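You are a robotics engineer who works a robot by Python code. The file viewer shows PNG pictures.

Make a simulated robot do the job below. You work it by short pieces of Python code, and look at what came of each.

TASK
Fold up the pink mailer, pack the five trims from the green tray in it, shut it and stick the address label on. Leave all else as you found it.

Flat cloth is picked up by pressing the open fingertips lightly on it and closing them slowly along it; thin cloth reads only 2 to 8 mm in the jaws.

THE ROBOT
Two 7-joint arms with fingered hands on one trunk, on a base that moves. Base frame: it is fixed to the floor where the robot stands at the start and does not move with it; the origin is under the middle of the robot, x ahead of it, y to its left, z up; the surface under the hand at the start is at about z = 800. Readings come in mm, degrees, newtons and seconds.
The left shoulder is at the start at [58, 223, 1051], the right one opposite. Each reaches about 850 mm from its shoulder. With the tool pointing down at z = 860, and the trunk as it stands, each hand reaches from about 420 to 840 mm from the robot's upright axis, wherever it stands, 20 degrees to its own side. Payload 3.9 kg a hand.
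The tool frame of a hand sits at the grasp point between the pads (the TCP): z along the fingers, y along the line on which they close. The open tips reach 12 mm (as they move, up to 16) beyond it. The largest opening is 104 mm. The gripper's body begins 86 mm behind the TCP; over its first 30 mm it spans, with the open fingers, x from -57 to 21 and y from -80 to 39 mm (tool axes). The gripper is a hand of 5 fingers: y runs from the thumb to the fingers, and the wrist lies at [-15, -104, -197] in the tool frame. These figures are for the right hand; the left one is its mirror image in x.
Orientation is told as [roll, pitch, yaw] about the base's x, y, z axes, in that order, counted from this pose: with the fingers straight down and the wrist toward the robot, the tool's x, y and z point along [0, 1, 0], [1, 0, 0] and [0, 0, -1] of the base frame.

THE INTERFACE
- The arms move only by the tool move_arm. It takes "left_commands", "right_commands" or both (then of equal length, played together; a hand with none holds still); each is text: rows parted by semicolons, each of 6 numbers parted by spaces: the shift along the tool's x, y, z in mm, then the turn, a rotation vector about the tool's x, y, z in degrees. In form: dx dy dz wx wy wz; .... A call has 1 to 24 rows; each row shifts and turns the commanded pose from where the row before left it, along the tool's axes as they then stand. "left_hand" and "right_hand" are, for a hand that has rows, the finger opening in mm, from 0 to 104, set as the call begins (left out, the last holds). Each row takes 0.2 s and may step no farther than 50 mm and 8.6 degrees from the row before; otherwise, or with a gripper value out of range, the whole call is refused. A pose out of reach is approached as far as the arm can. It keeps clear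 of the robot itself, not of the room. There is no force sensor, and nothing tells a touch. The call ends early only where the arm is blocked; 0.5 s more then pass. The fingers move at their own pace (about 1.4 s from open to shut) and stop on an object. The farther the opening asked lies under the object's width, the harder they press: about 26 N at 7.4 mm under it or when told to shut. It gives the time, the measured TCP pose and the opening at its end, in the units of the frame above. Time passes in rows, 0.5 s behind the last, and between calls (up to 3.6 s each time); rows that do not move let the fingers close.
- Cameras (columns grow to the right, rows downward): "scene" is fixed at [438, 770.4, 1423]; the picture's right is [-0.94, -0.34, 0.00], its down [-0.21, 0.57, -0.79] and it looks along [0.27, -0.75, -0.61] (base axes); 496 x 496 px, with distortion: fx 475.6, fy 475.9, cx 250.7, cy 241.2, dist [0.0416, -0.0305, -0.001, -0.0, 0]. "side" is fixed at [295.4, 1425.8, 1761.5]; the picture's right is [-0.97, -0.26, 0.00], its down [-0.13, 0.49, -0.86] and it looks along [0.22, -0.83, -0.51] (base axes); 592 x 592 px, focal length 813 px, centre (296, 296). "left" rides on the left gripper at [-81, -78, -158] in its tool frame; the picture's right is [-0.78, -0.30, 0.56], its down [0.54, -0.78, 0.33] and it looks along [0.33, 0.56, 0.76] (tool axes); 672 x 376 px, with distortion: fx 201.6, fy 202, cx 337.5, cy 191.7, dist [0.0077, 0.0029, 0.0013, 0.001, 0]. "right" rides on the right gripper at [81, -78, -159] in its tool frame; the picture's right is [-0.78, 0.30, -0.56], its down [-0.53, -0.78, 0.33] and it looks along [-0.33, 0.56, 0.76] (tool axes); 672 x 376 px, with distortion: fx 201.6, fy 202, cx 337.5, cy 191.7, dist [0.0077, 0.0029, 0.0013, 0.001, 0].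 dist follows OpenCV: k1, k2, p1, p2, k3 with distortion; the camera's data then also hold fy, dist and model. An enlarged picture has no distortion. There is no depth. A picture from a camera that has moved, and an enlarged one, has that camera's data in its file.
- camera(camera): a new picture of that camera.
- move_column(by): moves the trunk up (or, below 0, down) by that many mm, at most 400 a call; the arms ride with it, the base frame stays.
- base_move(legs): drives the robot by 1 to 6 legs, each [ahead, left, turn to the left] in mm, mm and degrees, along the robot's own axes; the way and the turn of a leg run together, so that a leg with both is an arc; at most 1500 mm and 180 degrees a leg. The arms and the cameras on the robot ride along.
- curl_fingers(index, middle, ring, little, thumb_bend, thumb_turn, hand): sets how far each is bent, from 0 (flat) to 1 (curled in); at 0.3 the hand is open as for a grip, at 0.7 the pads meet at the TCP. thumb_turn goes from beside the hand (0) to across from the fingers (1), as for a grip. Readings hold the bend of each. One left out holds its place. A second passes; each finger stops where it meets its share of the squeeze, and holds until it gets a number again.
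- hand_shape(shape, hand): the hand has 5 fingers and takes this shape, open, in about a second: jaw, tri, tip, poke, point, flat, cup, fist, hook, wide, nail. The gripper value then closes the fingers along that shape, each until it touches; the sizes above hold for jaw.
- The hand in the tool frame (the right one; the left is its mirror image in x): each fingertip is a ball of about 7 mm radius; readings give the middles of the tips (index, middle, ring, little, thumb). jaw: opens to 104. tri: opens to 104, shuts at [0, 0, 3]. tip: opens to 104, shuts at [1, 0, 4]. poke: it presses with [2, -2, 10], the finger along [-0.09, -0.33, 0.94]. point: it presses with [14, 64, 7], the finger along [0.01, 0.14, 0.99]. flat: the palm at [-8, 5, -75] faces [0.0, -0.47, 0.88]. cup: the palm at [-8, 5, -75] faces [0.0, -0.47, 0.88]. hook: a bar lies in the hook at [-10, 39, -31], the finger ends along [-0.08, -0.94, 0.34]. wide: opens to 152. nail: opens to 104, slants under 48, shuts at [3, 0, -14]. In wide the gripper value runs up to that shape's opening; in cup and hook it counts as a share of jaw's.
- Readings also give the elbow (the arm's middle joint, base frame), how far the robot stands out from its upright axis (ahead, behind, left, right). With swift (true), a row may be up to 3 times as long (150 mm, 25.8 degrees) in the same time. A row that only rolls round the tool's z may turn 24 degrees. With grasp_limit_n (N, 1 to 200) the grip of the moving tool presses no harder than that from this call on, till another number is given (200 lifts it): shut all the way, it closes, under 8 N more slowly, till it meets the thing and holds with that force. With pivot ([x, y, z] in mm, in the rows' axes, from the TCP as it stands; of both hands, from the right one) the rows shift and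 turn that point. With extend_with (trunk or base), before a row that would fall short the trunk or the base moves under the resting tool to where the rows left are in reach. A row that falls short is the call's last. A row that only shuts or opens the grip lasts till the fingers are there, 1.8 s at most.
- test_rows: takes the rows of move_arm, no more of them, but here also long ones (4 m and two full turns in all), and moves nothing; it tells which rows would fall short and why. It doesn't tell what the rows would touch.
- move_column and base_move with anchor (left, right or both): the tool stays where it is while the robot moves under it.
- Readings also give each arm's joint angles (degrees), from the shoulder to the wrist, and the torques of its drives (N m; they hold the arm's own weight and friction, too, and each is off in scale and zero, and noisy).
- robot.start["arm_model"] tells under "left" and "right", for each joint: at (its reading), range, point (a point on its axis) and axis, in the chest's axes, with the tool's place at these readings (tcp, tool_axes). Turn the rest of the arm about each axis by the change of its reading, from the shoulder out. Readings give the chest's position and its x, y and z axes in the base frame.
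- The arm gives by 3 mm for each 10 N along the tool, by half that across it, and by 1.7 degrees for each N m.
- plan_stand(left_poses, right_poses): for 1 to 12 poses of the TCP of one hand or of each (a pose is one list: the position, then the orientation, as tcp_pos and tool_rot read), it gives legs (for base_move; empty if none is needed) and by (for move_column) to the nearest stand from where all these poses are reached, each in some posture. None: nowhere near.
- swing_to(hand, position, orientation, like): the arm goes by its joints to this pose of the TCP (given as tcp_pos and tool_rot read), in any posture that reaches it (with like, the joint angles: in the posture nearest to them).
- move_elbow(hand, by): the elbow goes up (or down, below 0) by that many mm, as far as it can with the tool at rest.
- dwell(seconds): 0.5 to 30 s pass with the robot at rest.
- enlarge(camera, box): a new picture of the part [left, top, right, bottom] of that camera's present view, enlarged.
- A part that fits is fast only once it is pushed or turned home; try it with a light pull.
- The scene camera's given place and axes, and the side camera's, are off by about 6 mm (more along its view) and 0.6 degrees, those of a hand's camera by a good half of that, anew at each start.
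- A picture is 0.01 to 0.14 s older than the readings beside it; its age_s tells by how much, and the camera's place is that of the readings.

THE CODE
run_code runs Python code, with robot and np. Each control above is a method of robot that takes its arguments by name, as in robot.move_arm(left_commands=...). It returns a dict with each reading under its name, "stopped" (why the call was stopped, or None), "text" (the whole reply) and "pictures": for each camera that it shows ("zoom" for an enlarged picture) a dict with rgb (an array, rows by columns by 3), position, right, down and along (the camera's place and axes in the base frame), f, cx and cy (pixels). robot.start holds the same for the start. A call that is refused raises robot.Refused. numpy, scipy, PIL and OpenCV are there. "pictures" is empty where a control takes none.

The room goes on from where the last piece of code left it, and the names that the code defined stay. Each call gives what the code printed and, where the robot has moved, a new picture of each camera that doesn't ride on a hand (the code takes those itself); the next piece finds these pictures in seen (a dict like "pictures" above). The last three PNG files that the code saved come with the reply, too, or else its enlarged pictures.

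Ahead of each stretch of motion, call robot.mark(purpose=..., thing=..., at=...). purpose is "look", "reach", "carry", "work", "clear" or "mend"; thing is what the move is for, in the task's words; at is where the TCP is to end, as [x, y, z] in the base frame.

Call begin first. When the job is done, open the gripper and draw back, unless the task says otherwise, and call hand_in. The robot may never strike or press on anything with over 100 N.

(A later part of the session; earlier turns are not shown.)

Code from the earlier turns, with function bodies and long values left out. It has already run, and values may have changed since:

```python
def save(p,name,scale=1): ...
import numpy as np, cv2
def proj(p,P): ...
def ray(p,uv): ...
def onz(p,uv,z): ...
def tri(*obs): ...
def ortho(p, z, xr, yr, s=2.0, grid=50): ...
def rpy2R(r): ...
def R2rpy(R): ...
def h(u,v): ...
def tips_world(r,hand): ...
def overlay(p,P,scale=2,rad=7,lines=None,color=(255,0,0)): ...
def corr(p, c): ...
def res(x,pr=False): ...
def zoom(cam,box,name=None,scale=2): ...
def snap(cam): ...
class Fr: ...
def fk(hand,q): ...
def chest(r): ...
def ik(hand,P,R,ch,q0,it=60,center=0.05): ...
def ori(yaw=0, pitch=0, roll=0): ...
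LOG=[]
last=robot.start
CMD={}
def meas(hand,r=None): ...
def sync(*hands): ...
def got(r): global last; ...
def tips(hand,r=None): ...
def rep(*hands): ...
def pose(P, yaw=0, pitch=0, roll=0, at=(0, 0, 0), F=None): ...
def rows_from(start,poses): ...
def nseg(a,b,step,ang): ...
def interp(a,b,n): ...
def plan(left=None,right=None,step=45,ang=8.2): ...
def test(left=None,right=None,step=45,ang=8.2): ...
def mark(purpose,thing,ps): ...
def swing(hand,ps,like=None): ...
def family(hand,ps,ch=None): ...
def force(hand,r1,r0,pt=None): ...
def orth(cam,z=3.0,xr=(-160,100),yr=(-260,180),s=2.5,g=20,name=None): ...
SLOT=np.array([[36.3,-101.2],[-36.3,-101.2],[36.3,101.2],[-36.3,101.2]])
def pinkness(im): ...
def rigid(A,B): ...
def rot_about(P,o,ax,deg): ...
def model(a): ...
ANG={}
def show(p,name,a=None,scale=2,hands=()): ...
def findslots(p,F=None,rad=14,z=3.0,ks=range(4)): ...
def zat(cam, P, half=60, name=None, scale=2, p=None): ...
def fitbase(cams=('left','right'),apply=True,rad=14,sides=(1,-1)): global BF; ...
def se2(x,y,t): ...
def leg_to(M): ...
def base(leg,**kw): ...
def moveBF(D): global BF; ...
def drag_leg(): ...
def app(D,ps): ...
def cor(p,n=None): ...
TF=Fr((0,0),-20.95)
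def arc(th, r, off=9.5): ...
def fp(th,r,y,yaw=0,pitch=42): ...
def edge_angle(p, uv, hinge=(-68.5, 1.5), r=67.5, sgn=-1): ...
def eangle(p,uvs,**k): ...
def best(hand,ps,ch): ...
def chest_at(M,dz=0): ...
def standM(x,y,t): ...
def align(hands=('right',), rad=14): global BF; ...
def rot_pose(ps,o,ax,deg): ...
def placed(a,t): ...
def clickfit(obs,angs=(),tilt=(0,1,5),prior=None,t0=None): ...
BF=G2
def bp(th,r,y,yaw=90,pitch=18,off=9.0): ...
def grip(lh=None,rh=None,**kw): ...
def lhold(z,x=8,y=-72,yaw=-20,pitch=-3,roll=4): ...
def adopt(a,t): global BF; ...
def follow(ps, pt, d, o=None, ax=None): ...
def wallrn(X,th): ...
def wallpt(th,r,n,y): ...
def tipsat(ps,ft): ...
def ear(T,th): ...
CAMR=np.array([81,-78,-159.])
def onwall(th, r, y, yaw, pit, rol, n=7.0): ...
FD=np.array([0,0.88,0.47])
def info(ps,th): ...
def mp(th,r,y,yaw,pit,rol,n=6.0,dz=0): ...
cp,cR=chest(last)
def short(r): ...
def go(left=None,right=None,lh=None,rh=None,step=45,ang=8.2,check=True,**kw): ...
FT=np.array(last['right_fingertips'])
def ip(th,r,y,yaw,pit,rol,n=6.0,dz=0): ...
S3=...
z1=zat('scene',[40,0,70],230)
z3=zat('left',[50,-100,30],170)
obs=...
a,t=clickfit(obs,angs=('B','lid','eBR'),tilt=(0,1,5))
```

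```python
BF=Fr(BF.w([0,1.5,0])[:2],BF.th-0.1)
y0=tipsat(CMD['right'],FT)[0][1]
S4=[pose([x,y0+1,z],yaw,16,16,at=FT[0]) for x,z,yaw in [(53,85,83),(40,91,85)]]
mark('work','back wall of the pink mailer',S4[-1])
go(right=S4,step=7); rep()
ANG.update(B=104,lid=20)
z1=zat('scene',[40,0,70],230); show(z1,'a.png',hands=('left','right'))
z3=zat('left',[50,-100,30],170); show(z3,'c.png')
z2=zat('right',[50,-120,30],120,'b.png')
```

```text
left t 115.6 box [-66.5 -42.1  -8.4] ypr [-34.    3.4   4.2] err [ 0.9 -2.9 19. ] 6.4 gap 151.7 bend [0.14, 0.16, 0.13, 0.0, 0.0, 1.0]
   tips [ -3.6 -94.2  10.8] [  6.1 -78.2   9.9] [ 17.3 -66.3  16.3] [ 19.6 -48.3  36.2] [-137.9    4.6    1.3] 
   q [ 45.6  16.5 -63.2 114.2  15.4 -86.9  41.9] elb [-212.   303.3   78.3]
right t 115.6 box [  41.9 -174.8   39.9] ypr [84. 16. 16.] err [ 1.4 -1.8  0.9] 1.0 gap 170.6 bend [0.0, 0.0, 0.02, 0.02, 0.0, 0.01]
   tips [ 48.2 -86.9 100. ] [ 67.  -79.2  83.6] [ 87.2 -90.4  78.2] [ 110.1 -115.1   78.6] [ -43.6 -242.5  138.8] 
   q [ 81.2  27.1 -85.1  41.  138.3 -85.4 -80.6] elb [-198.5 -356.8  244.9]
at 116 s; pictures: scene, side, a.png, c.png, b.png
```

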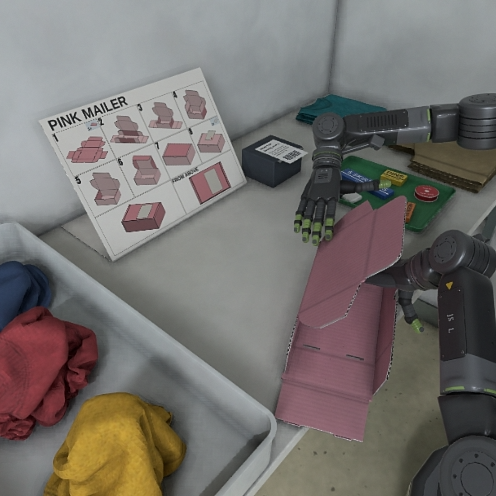

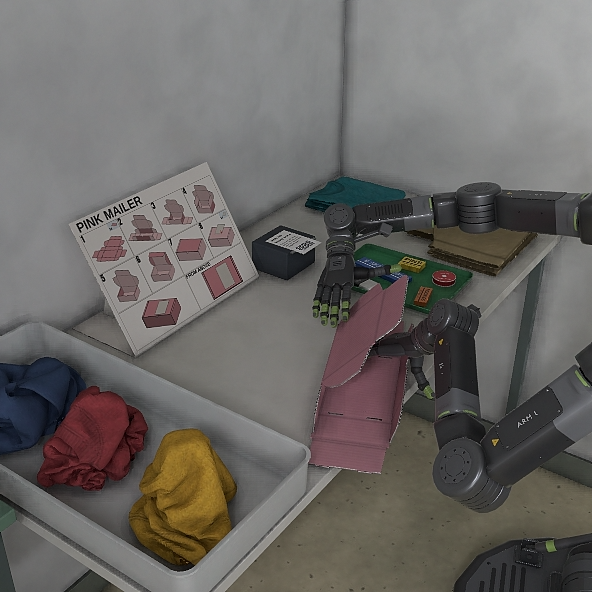

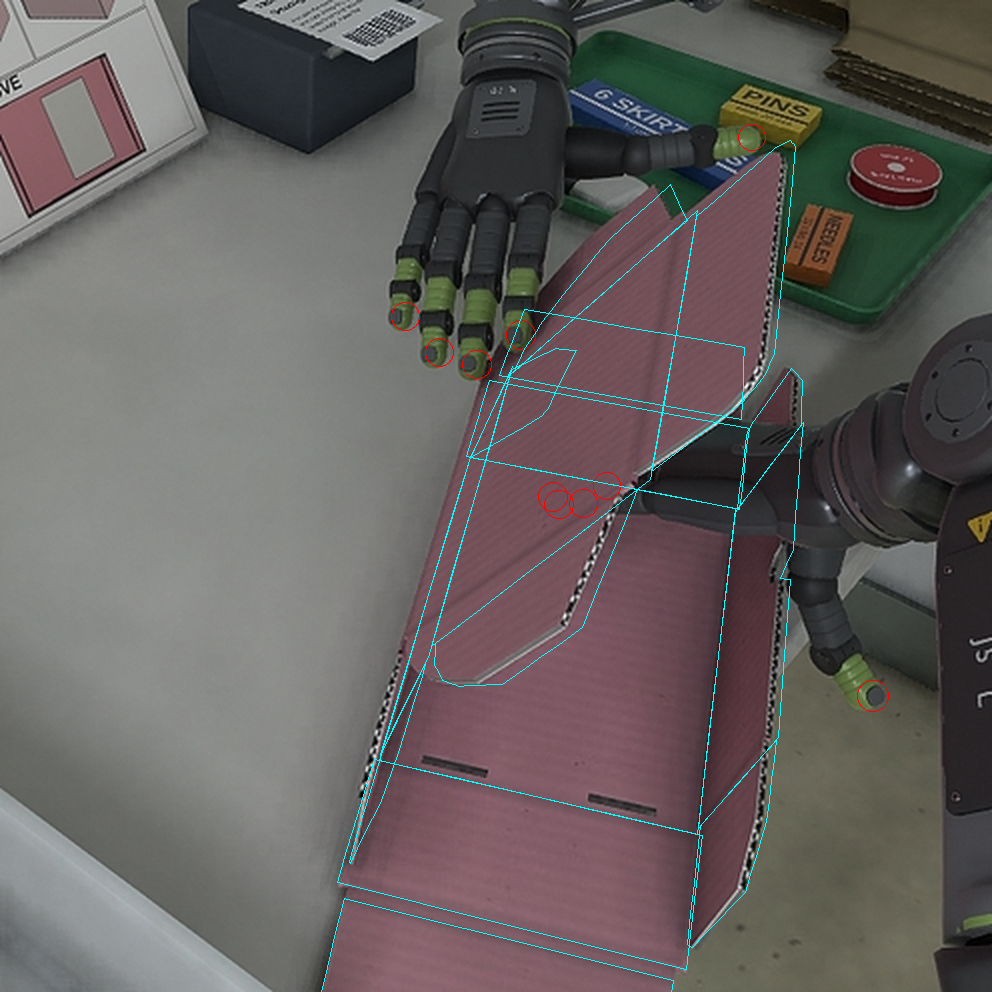

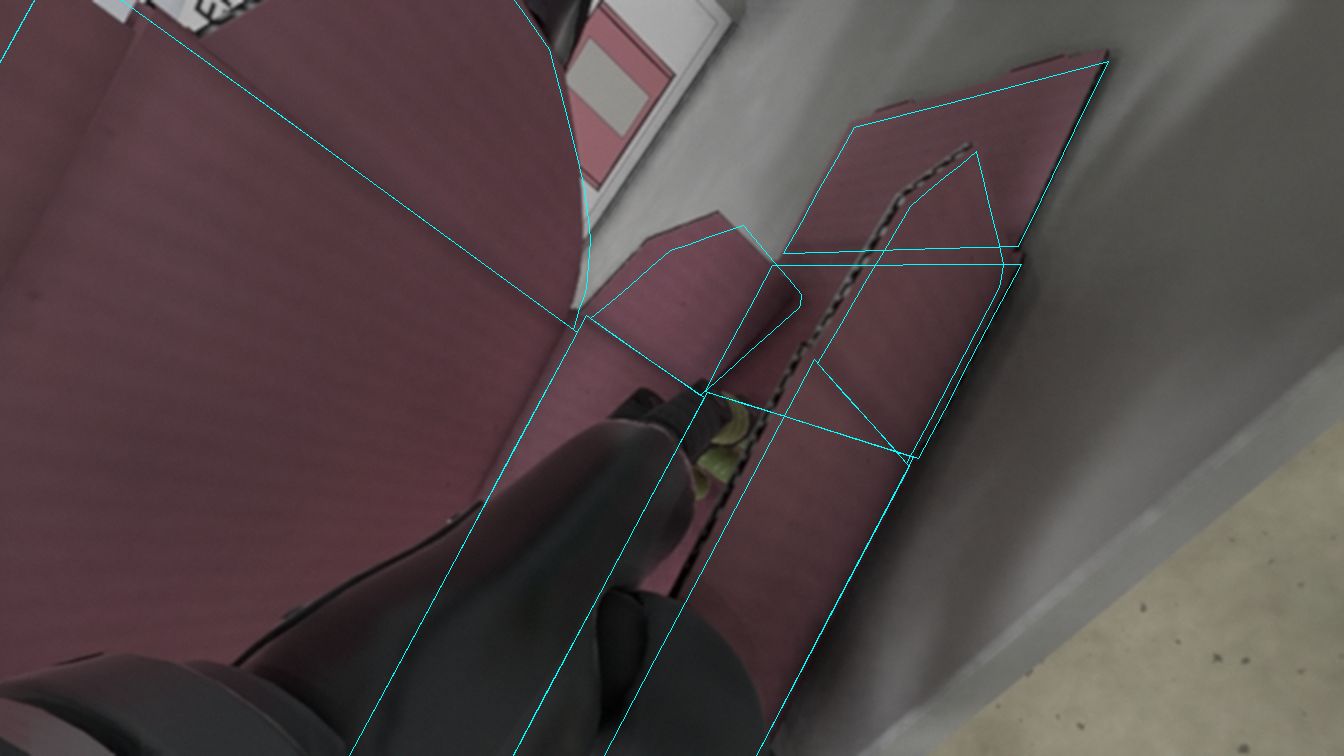

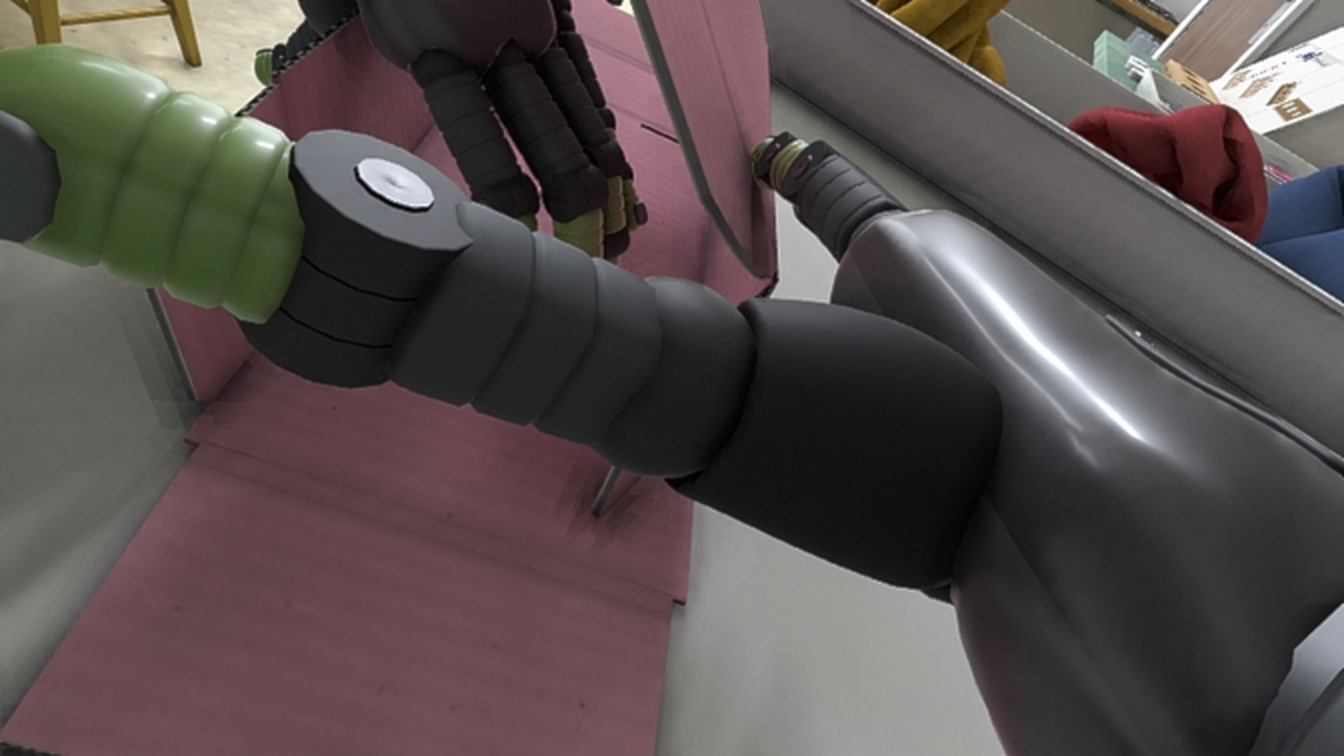

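```python
print(last['right_fingertips'])
def thumb_tip(bend,turn):
    ax=np.interp(bend,[0,0.3,0.7],[-82,-52,-5.6]); rho=np.interp(bend,[0,0.3,0.7],[97,100.5,77]); a=np.radians(7+90*turn)
    return np.array([10+rho*np.cos(a),0,0])+ax*FD+(-70+rho*np.sin(a))*np.array([0,-0.47,0.88])
IX0=np.array([13,95,-24.]); FT[0]=IX0
E1=pose([63,-72,96],88,27,0,at=IX0); info(E1,92)
for b,t_ in [(0,0),(0.35,0.2),(0.7,0.4),(0.7,0.6),(0.7,0.75),(0.7,0.85)]: print(b,t_,tipsat(E1,thumb_tip(b,t_)[None])[0])
mark('mend','bent ear of the pink mailer',E1)
go(right=[E1],step=12,ang=6)
got(robot.curl_fingers(hand='right',thumb_bend=0.7,thumb_turn=0.4)); rep('right'); print(last['right_fingertips'],thumb_tip(0.7,0.4))
ANG.update(B=92,lid=22)
z3=zat('left',[40,-130,40],110); show(z3,'c.png',hands=('right',))
z2=zat('right',[50,-140,40],100); show(z2,'b.png',hands=('right',))
```

```text
[[12.1, 101.3, -31.4], [-10.2, 106.0, -18.6], [-31.3, 95.8, -21.9], [-53.9, 74.6, -35.1], [107.0, -46.0, -90.1]]
92 r [95. 94. 92. 93.] n [-2. 21. 42. 64.] y [-72. -61. -72. -98.] | MCP r [98. 97.] n [-4. 17.] y [-158. -155.] thumb [ -36. -224.   91.] cam [ -12. -285.  138.] (array([ 66.,  24., -48.,  44., 115., -84., -88.]), np.float64(0.0), 31)
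0 0 [ -35.6 -223.1   91.1]
0.35 0.2 [ -26.5 -188.2   61.1]
0.7 0.4 [   7.  -149.1   49. ]
0.7 0.6 [  25.9 -150.    34.2]
0.7 0.75 [  42.7 -150.8   27.4]
0.7 0.85 [  54.5 -151.2   25.1]
right t 119.7 box [  73.3 -146.9   31. ] ypr [88.3 26.6  0. ] err [-0.1 -0.7 -0.5] 0.5 gap 100.5 bend [0.0, 0.0, 0.02, 0.02, 0.76, 0.31]
   tips [ 60.3 -71.4  98.8] [ 86.1 -60.8  95.1] [106.9 -72.   93.5] [128.7 -97.5  95.8] [   1.8 -156.3   48.8] 
   q [ 75.3  28.  -77.   44.  140.5 -75.7 -94.3] elb [-210.7 -359.3  216.8]
[[15.3, 97.5, -27.0], [-10.2, 106.0, -18.6], [-31.3, 95.8, -21.9], [-53.9, 74.6, -35.1], [71.2, -2.4, -21.1]] [ 66.3   3.3 -18. ]
at 120 s; pictures: scene, side, c.png, b.png
```

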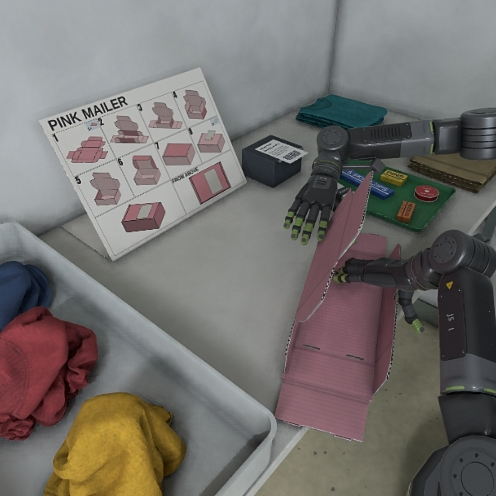

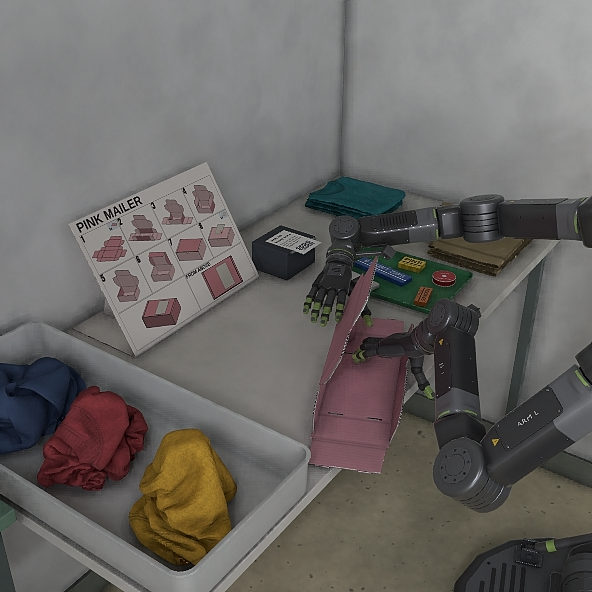

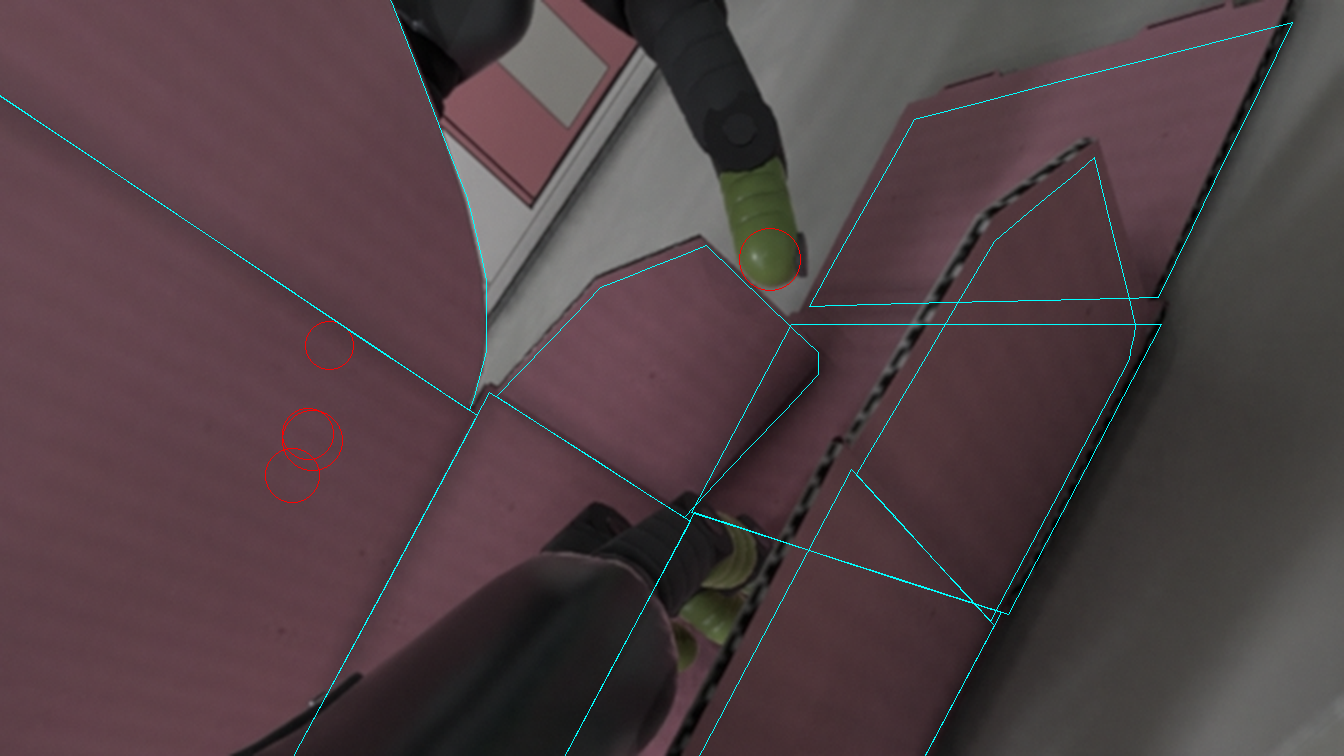

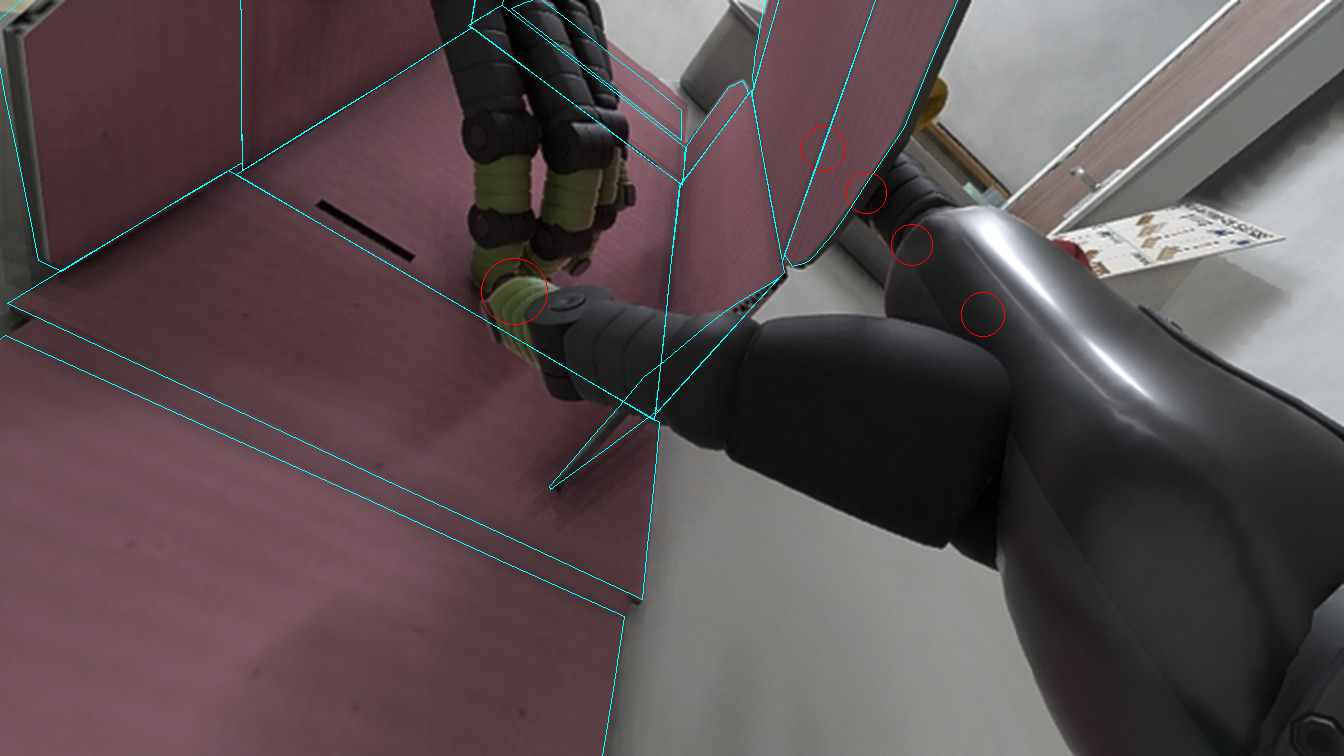

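```python
got(robot.curl_fingers(hand='right',thumb_bend=0.74,thumb_turn=0.93)); rep('right'); print(last['right_fingertips'],thumb_tip(0.7,0.93))
ANG.update(B=92,lid=22,eBR=0)
z3=zat('left',[40,-130,40],110); show(z3,'c.png',hands=('right',))
z2=zat('right',[50,-140,40],100); show(z2,'b.png',hands=('right',))
```

```text
right t 121.3 box [  73.3 -146.6   31.6] ypr [88.3 26.6  0. ] err [-0.1 -0.4  0.1] 0.5 gap 102.7 bend [0.0, 0.0, 0.02, 0.02, 0.77, 0.27]
   tips [ 58.3 -70.2 103.2] [ 86.1 -60.5  95.7] [106.9 -71.7  94.1] [128.7 -97.2  96.4] [   3.3 -155.8   48.6] 
   q [ 75.4  28.  -77.   44.1 140.6 -75.7 -94.3] elb [-210.7 -359.3  216.8]
[[17.3, 99.9, -30.1], [-10.2, 106.0, -18.6], [-31.3, 95.8, -21.9], [-53.9, 74.6, -35.1], [69.7, -2.5, -20.3]] [ 9.1 -8.2  3.5]
at 122 s; pictures: scene, side, c.png, b.png
```

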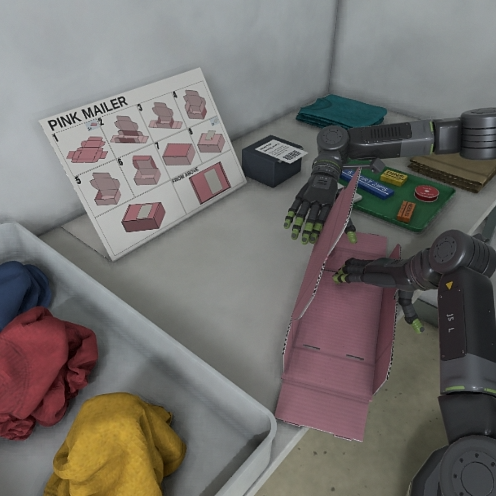

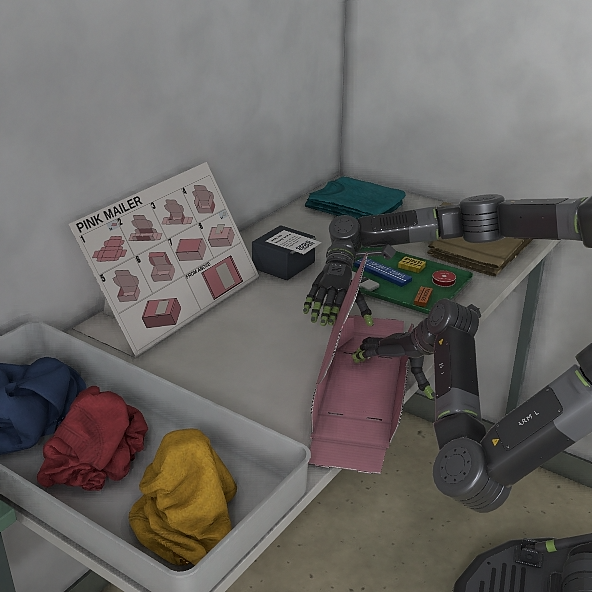

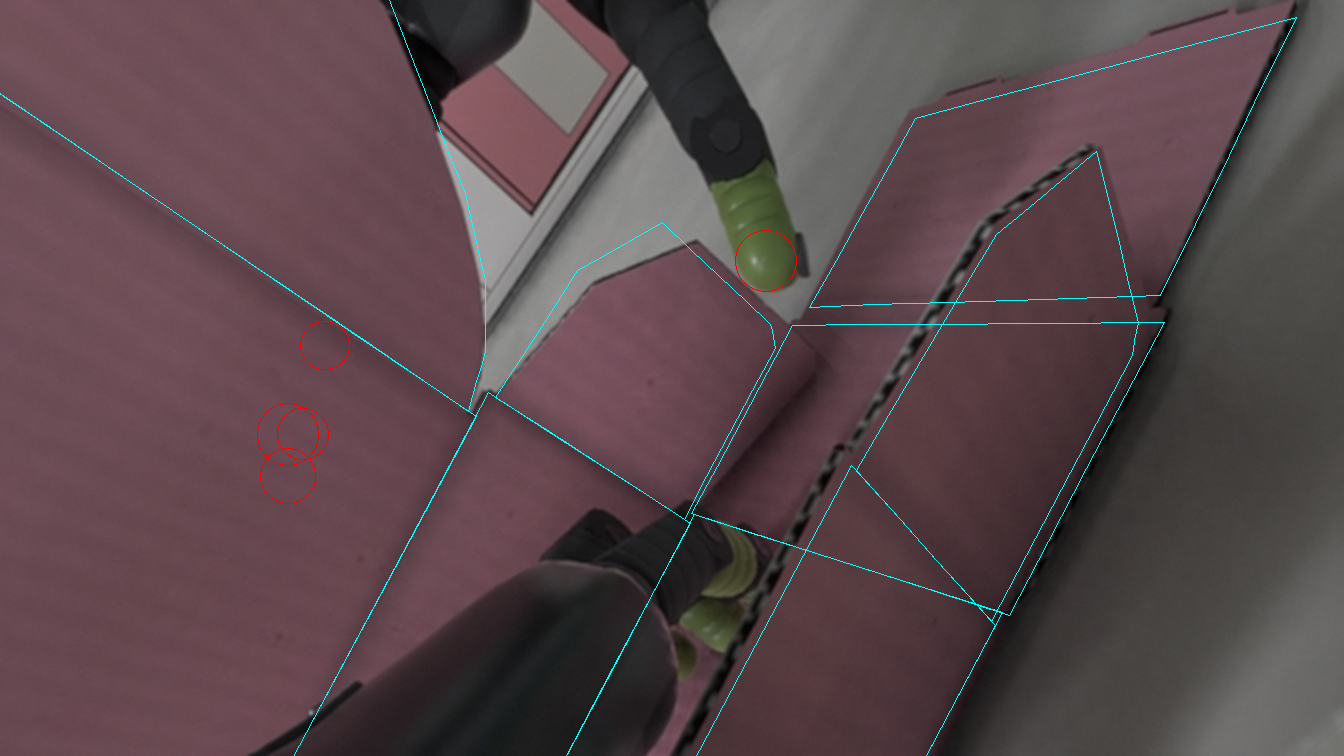

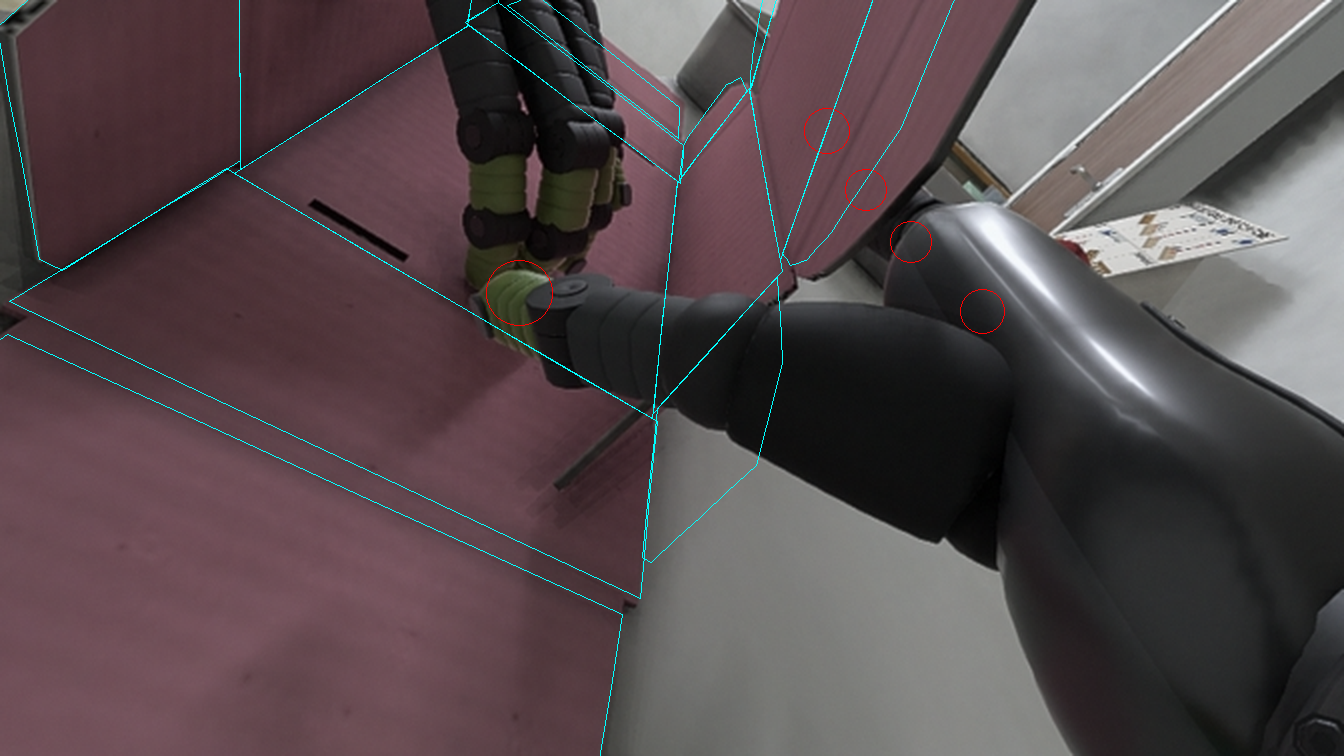

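```python
print(last['text'][-900:])
z1=zat('scene',[60,-100,80],90); show(z1,'a.png',hands=('right',))
z4=zat('side',[60,-100,80],90); show(z4,'b.png',hands=('right',))
for r in LOG[-12:]: print(r['time_s'],r['right_bend'],r['right_fingertips'][0],r['right_fingertips'][4],r['right_shape'])
```

```text
-84.6, -14.8]]
left_joint angles: [45.5, 16.5, -63.2, 114.1, 15.4, -87.0, 42.0]
left_joint torques: [-0.97, 3.5, -8.4, -5.63, 3.76, -2.42, -0.32]
left_elbow: [266.2, 431.1, 877.5]
right_tcp_pos: [572.9, -2.8, 830.6]
right_tool_rot: [0.0, -26.6, 91.4]
right_finger_gap: 102.7
right_shape: fingers
right_bend: [0.0, 0.0, 0.02, 0.02, 0.77, 0.27]
right_fingertips: [[17.3, 99.9, -30.1], [-10.2, 106.0, -18.6], [-31.3, 95.8, -21.9], [-53.9, 74.6, -35.1], [69.7, -2.5, -20.3]]
right_joint angles: [75.4, 28.0, -77.0, 44.1, 140.6, -75.7, -94.3]
right_joint torques: [19.28, 2.05, 4.51, 0.53, 0.81, -0.53, -0.22]
right_elbow: [300.8, -230.6, 1015.8]
trunk travel left (down, up): [-233.0, 158.0]
robot x, y, heading: [0.2, 144.8, -3.0]
stands out: [649.0, 402.0, 367.0, 426.0]
chest position: [-4.8, 145.3, 1116.5]
chest axes: [[0.9948, -0.0501, -0.089], [0.0502, 0.9987, -0.0003], [0.0889, -0.0042, 0.996]]
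98.9 [0.08, 0.01, 0.02, 0.02, 0.0, 0.01] [8.8, 88.6, -15.0] [107.0, -46.0, -90.1] fingers
101.1 [0.07, 0.01, 0.02, 0.02, 0.0, 0.01] [8.0, 87.3, -15.3] [107.0, -46.0, -90.1] fingers
102.2 [0.18, 0.02, 0.02, 0.02, 0.0, 0.01] [8.3, 74.8, -4.8] [107.0, -46.0, -90.1] fingers
105.0 [0.33, 0.0, 0.02, 0.02, 0.0, 0.01] [6.6, 55.6, 3.8] [107.0, -46.0, -90.1] fingers
106.3 [0.12, 0.0, 0.02, 0.02, 0.0, 0.01] [8.7, 83.5, -13.5] [107.0, -46.0, -90.1] fingers
108.7 [0.0, 0.0, 0.02, 0.02, 0.0, 0.01] [15.1, 103.5, -33.8] [107.0, -46.0, -90.1] fingers
111.3 [0.01, 0.0, 0.02, 0.02, 0.0, 0.01] [15.0, 94.6, -23.8] [107.0, -46.0, -90.1] fingers
114.0 [0.0, 0.0, 0.02, 0.02, 0.0, 0.01] [9.2, 97.9, -27.8] [107.0, -46.0, -90.1] fingers
115.6 [0.0, 0.0, 0.02, 0.02, 0.0, 0.01] [12.1, 101.3, -31.4] [107.0, -46.0, -90.1] fingers
118.4 [0.0, 0.0, 0.02, 0.02, 0.0, 0.01] [11.7, 103.0, -33.9] [107.0, -46.0, -90.1] fingers
119.7 [0.0, 0.0, 0.02, 0.02, 0.76, 0.31] [15.3, 97.5, -27.0] [71.2, -2.4, -21.1] fingers
121.3 [0.0, 0.0, 0.02, 0.02, 0.77, 0.27] [17.3, 99.9, -30.1] [69.7, -2.5, -20.3] fingers
at 122 s; pictures: a.png, b.png
```

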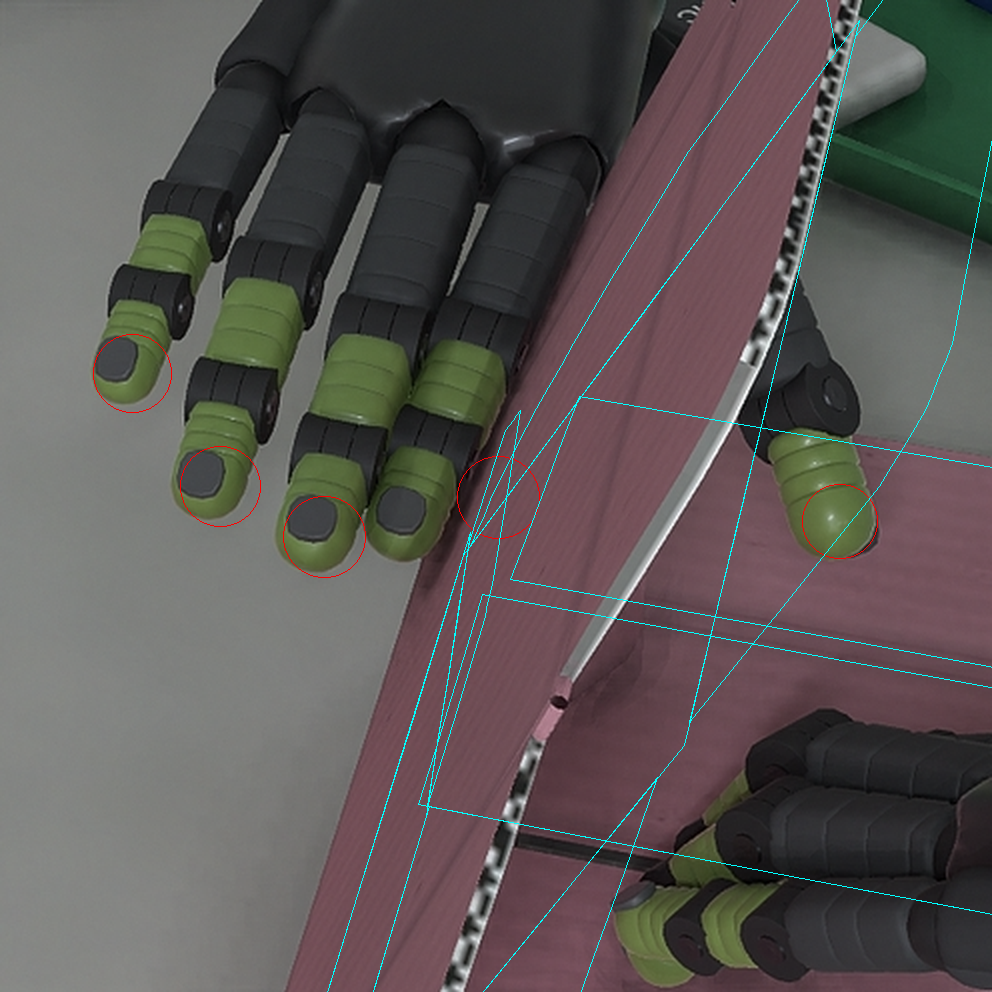

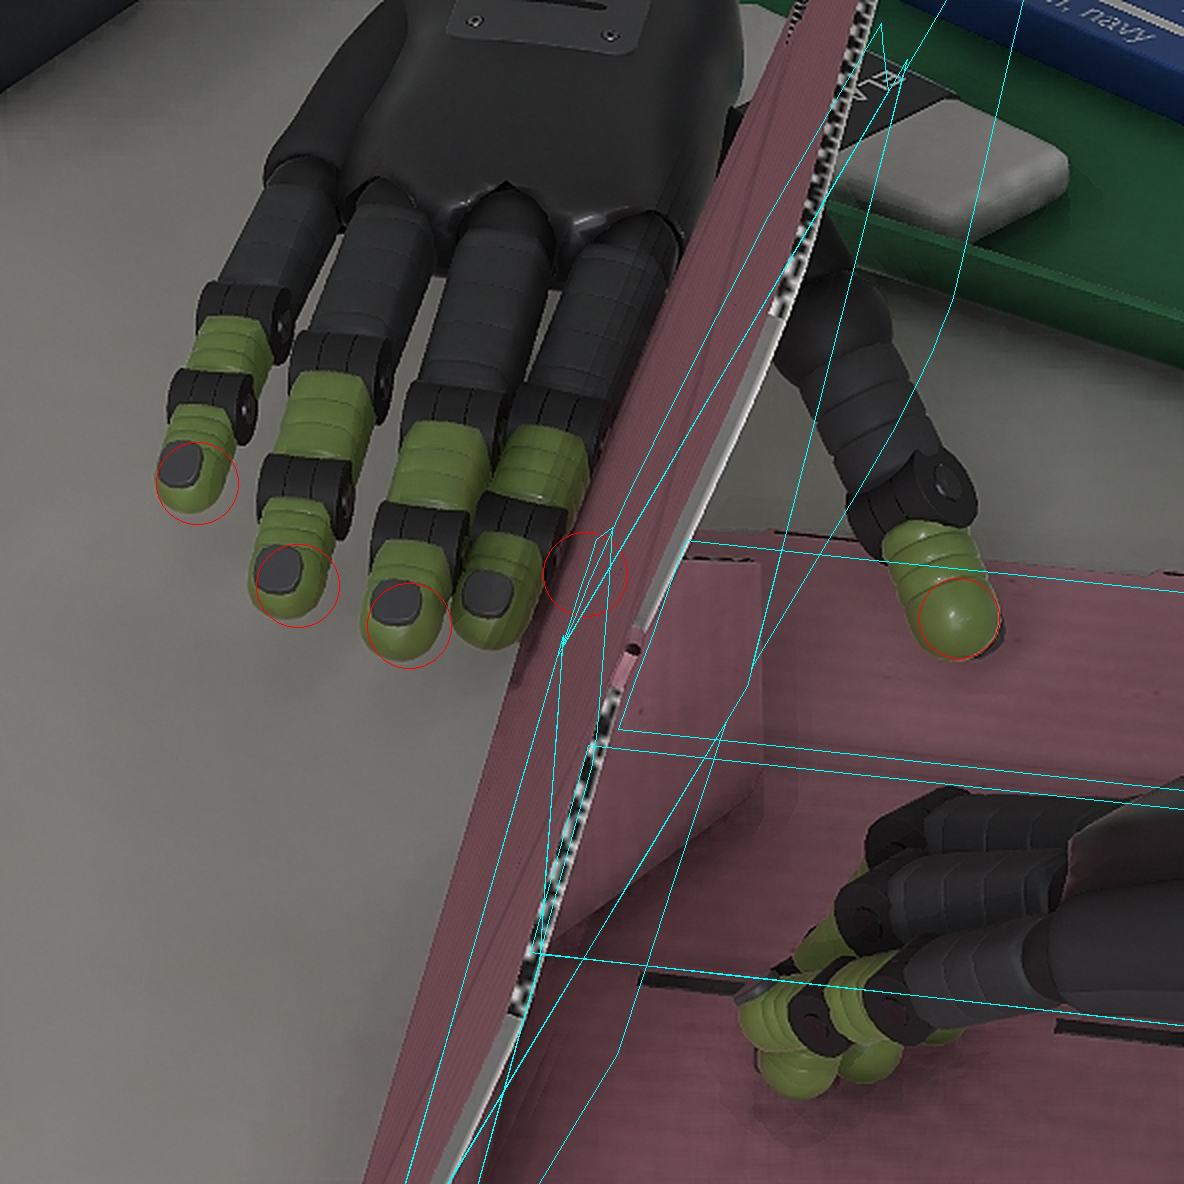

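```python
got(robot.curl_fingers(hand='right',index=0.1,thumb_bend=0.74,thumb_turn=0.9)); rep('right'); print(last['right_fingertips'],thumb_tip(0.7,0.9))
z3=zat('left',[40,-130,40],110); show(z3,'c.png',hands=('right',))
z1=zat('scene',[60,-100,80],90); show(z1,'a.png',hands=('right',))
```

```text
right t 122.8 box [  75.4 -145.6   34.7] ypr [88.2 27.2  0. ] err [2.  0.6 3.2] 0.3 gap 88.8 bend [0.1, 0.0, 0.02, 0.02, 0.77, 0.29]
   tips [ 63.3 -74.6  82.3] [ 88.3 -60.2  99.7] [109.  -71.4  98. ] [130.8 -97.  100. ] [   3.8 -154.6   51.1] 
   q [ 75.4  28.  -76.7  44.  140.9 -75.8 -94.2] elb [-210.7 -359.3  216.8]
[[14.3, 84.5, -10.1], [-10.2, 106.0, -18.6], [-31.3, 95.8, -21.9], [-53.9, 74.6, -35.1], [71.3, -2.5, -19.7]] [12.7 -8.2  3.5]
at 123 s; pictures: scene, side, c.png, a.png
```

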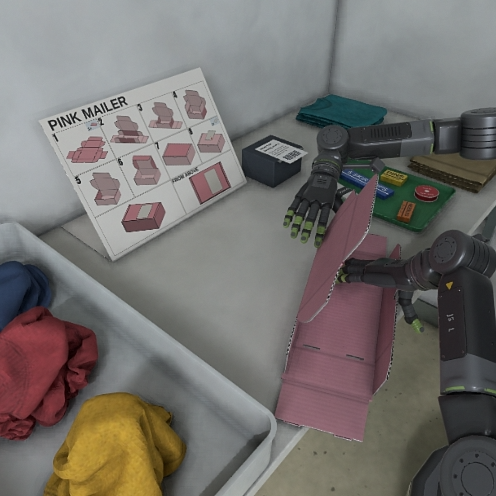

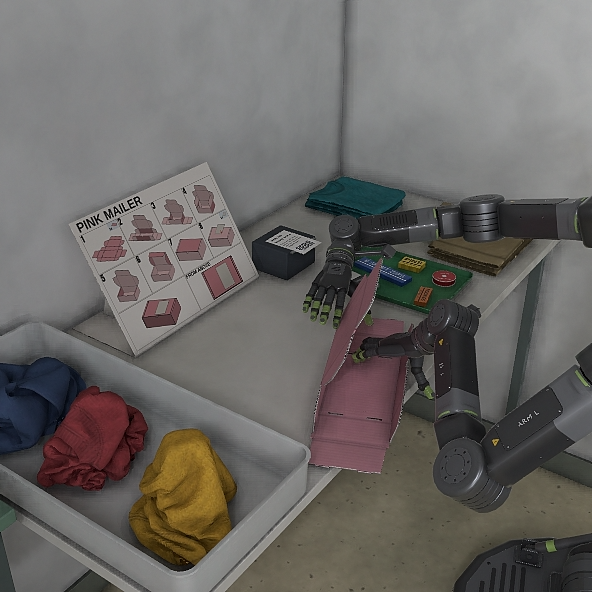

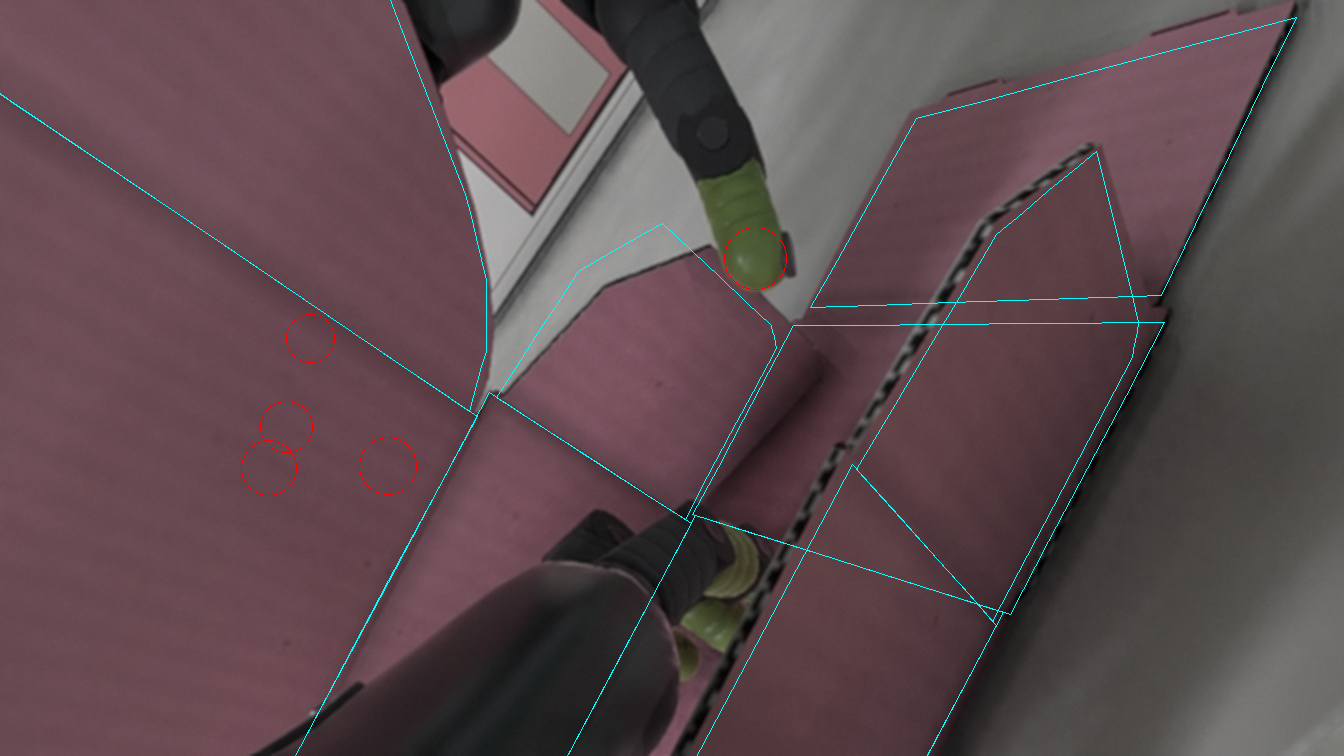

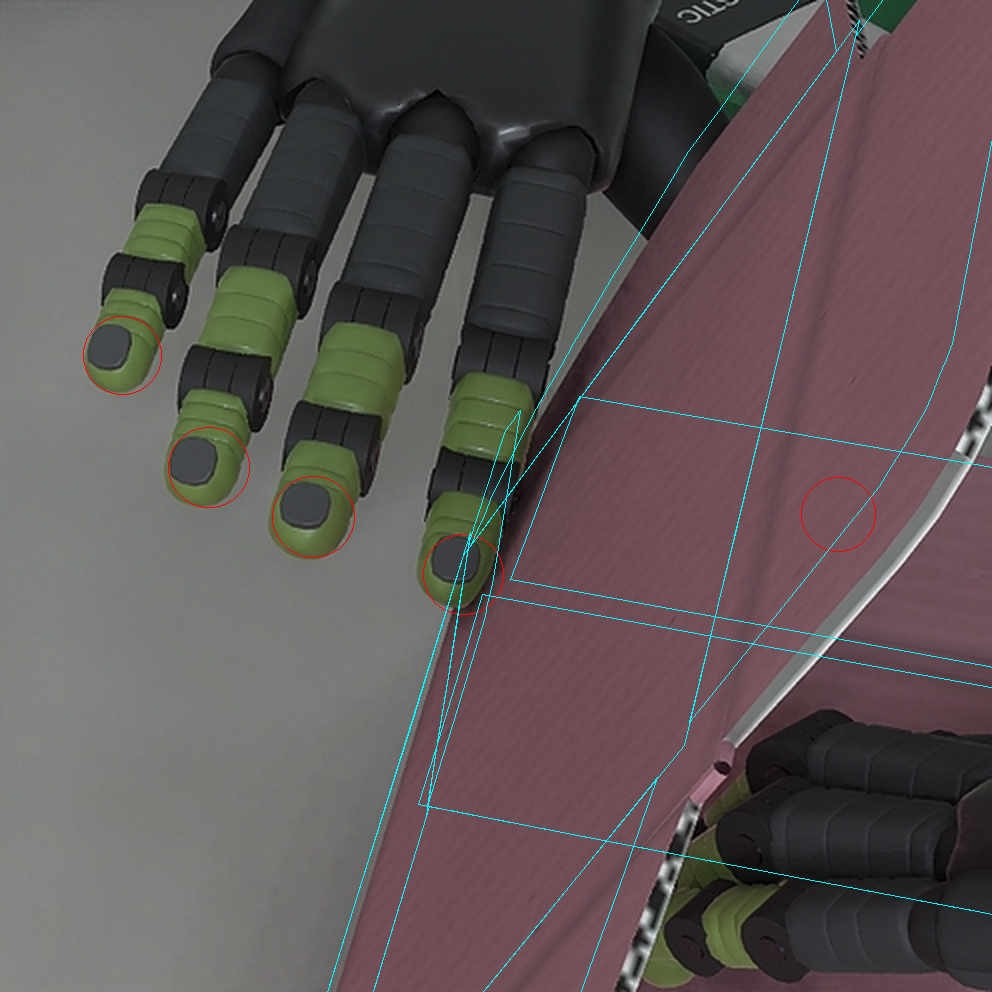

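```python
FT=np.array(last['right_fingertips'])
def rb(ps,pt,ax,deg):
    # turn the pose about the box-frame axis ax through its own tool point pt
    return rot_pose(ps,ps[0]+ps[1]@pt,BF.R@np.array(ax,float),deg)
def mv(ps,d): return (ps[0]+BF.R@np.array(d,float),ps[1])
def at_(ps,pt,P): return (BF.w(P)-ps[1]@pt,ps[1])
c0=CMD['right']; print(tipsat(c0,FT))
E2=[]
for f_ in (0.33,0.66,1):
    s=rb(rb(c0,FT[0],(0,-1,0),52*f_),FT[0],(-1,0,0),8*f_)
    E2.append(at_(s,FT[0],np.array([66,-75,80])+f_*np.array([2,12,8])))
for s in E2: info(s,89)
oB=BF.w([68.5,0,1.5]); axB=BF.R@np.array([0,-1,0.])
E3=[rot_pose(E2[-1],oB,axB,d) for d in (7,14,21)]
info(E3[-1],110); print(TF.l(E3[-1][0]+E3[-1][1]@CAMR))
mark('mend','bent ear of the pink mailer',E2[-1])
go(right=E2,step=15,ang=7); rep('right')
ANG.update(B=88,lid=18,eBR=0)
z3=zat('left',[40,-130,40],110); show(z3,'c.png',hands=('right',))
z1=zat('side',[50,-120,60],110); show(z1,'a.png',hands=('right',))
```

```text
[[  61.6  -75.    78.8]
 [  86.6  -60.6   96.2]
 [ 107.3  -71.9   94.5]
 [ 129.   -97.5   96.6]
 [   1.8 -154.8   47.9]]
89 r [ 81. 105. 110. 120.] n [-3. 15. 35. 55.] y [-71. -56. -67. -92.] | MCP r [104. 110.] n [-10.  10.] y [-153. -150.] thumb [  19. -153.   39.] cam [ -21. -279.  127.] (array([ 64.,  28., -49.,  56., 115., -73., -97.]), np.float64(0.0), 42)
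89 r [ 84. 111. 123. 139.] n [-3.  8. 26. 42.] y [-67. -50. -60. -85.] | MCP r [108. 119.] n [-15.   2.] y [-148. -144.] thumb [  35. -152.   34.] cam [ -27. -275.  111.] (array([  62.,   33.,  -51.,   66.,  115.,  -62., -108.]), np.float64(0.0), 49)
89 r [ 86. 115. 132. 154.] n [-2. -1. 13. 24.] y [-63. -44. -54. -76.] | MCP r [110. 126.] n [-19.  -6.] y [-143. -138.] thumb [  56. -151.   34.] cam [ -24. -274.   95.] (array([  50.,   27.,  -29.,   74.,   97.,  -66., -117.]), np.float64(0.0), 49)
110 r [ 86. 115. 132. 154.] n [-2. -1. 13. 24.] y [-63. -44. -54. -76.] | MCP r [110. 126.] n [-19.  -6.] y [-143. -138.] thumb [  45. -151.   27.] cam [ -51. -274.   56.] (array([ 76.,  51., -90.,  89.,  -9.,  26.,   3.]), np.float64(0.0), 55)
[474.   35.   55.9]
right t 125.9 box [ 114.3 -142.2   77.4] ypr [110.8   9.2 -53.1] err [ 1.7 -6.  -0.9] 1.2 gap 96.9 bend [0.14, 0.0, 0.02, 0.02, 0.74, 0.31]
   tips [ 70.4 -73.3  83.8] [ 70.1 -50.4 113.4] [ 84.1 -59.  130.4] [ 95.8 -81.4 152.7] [  54.4 -170.6   27.4] 
   q [  67.8   40.3  -66.4   74.4  128.6  -47.2 -127.4] elb [-264.1 -417.2  201.6]
at 126 s; pictures: scene, side, c.png, a.png
```

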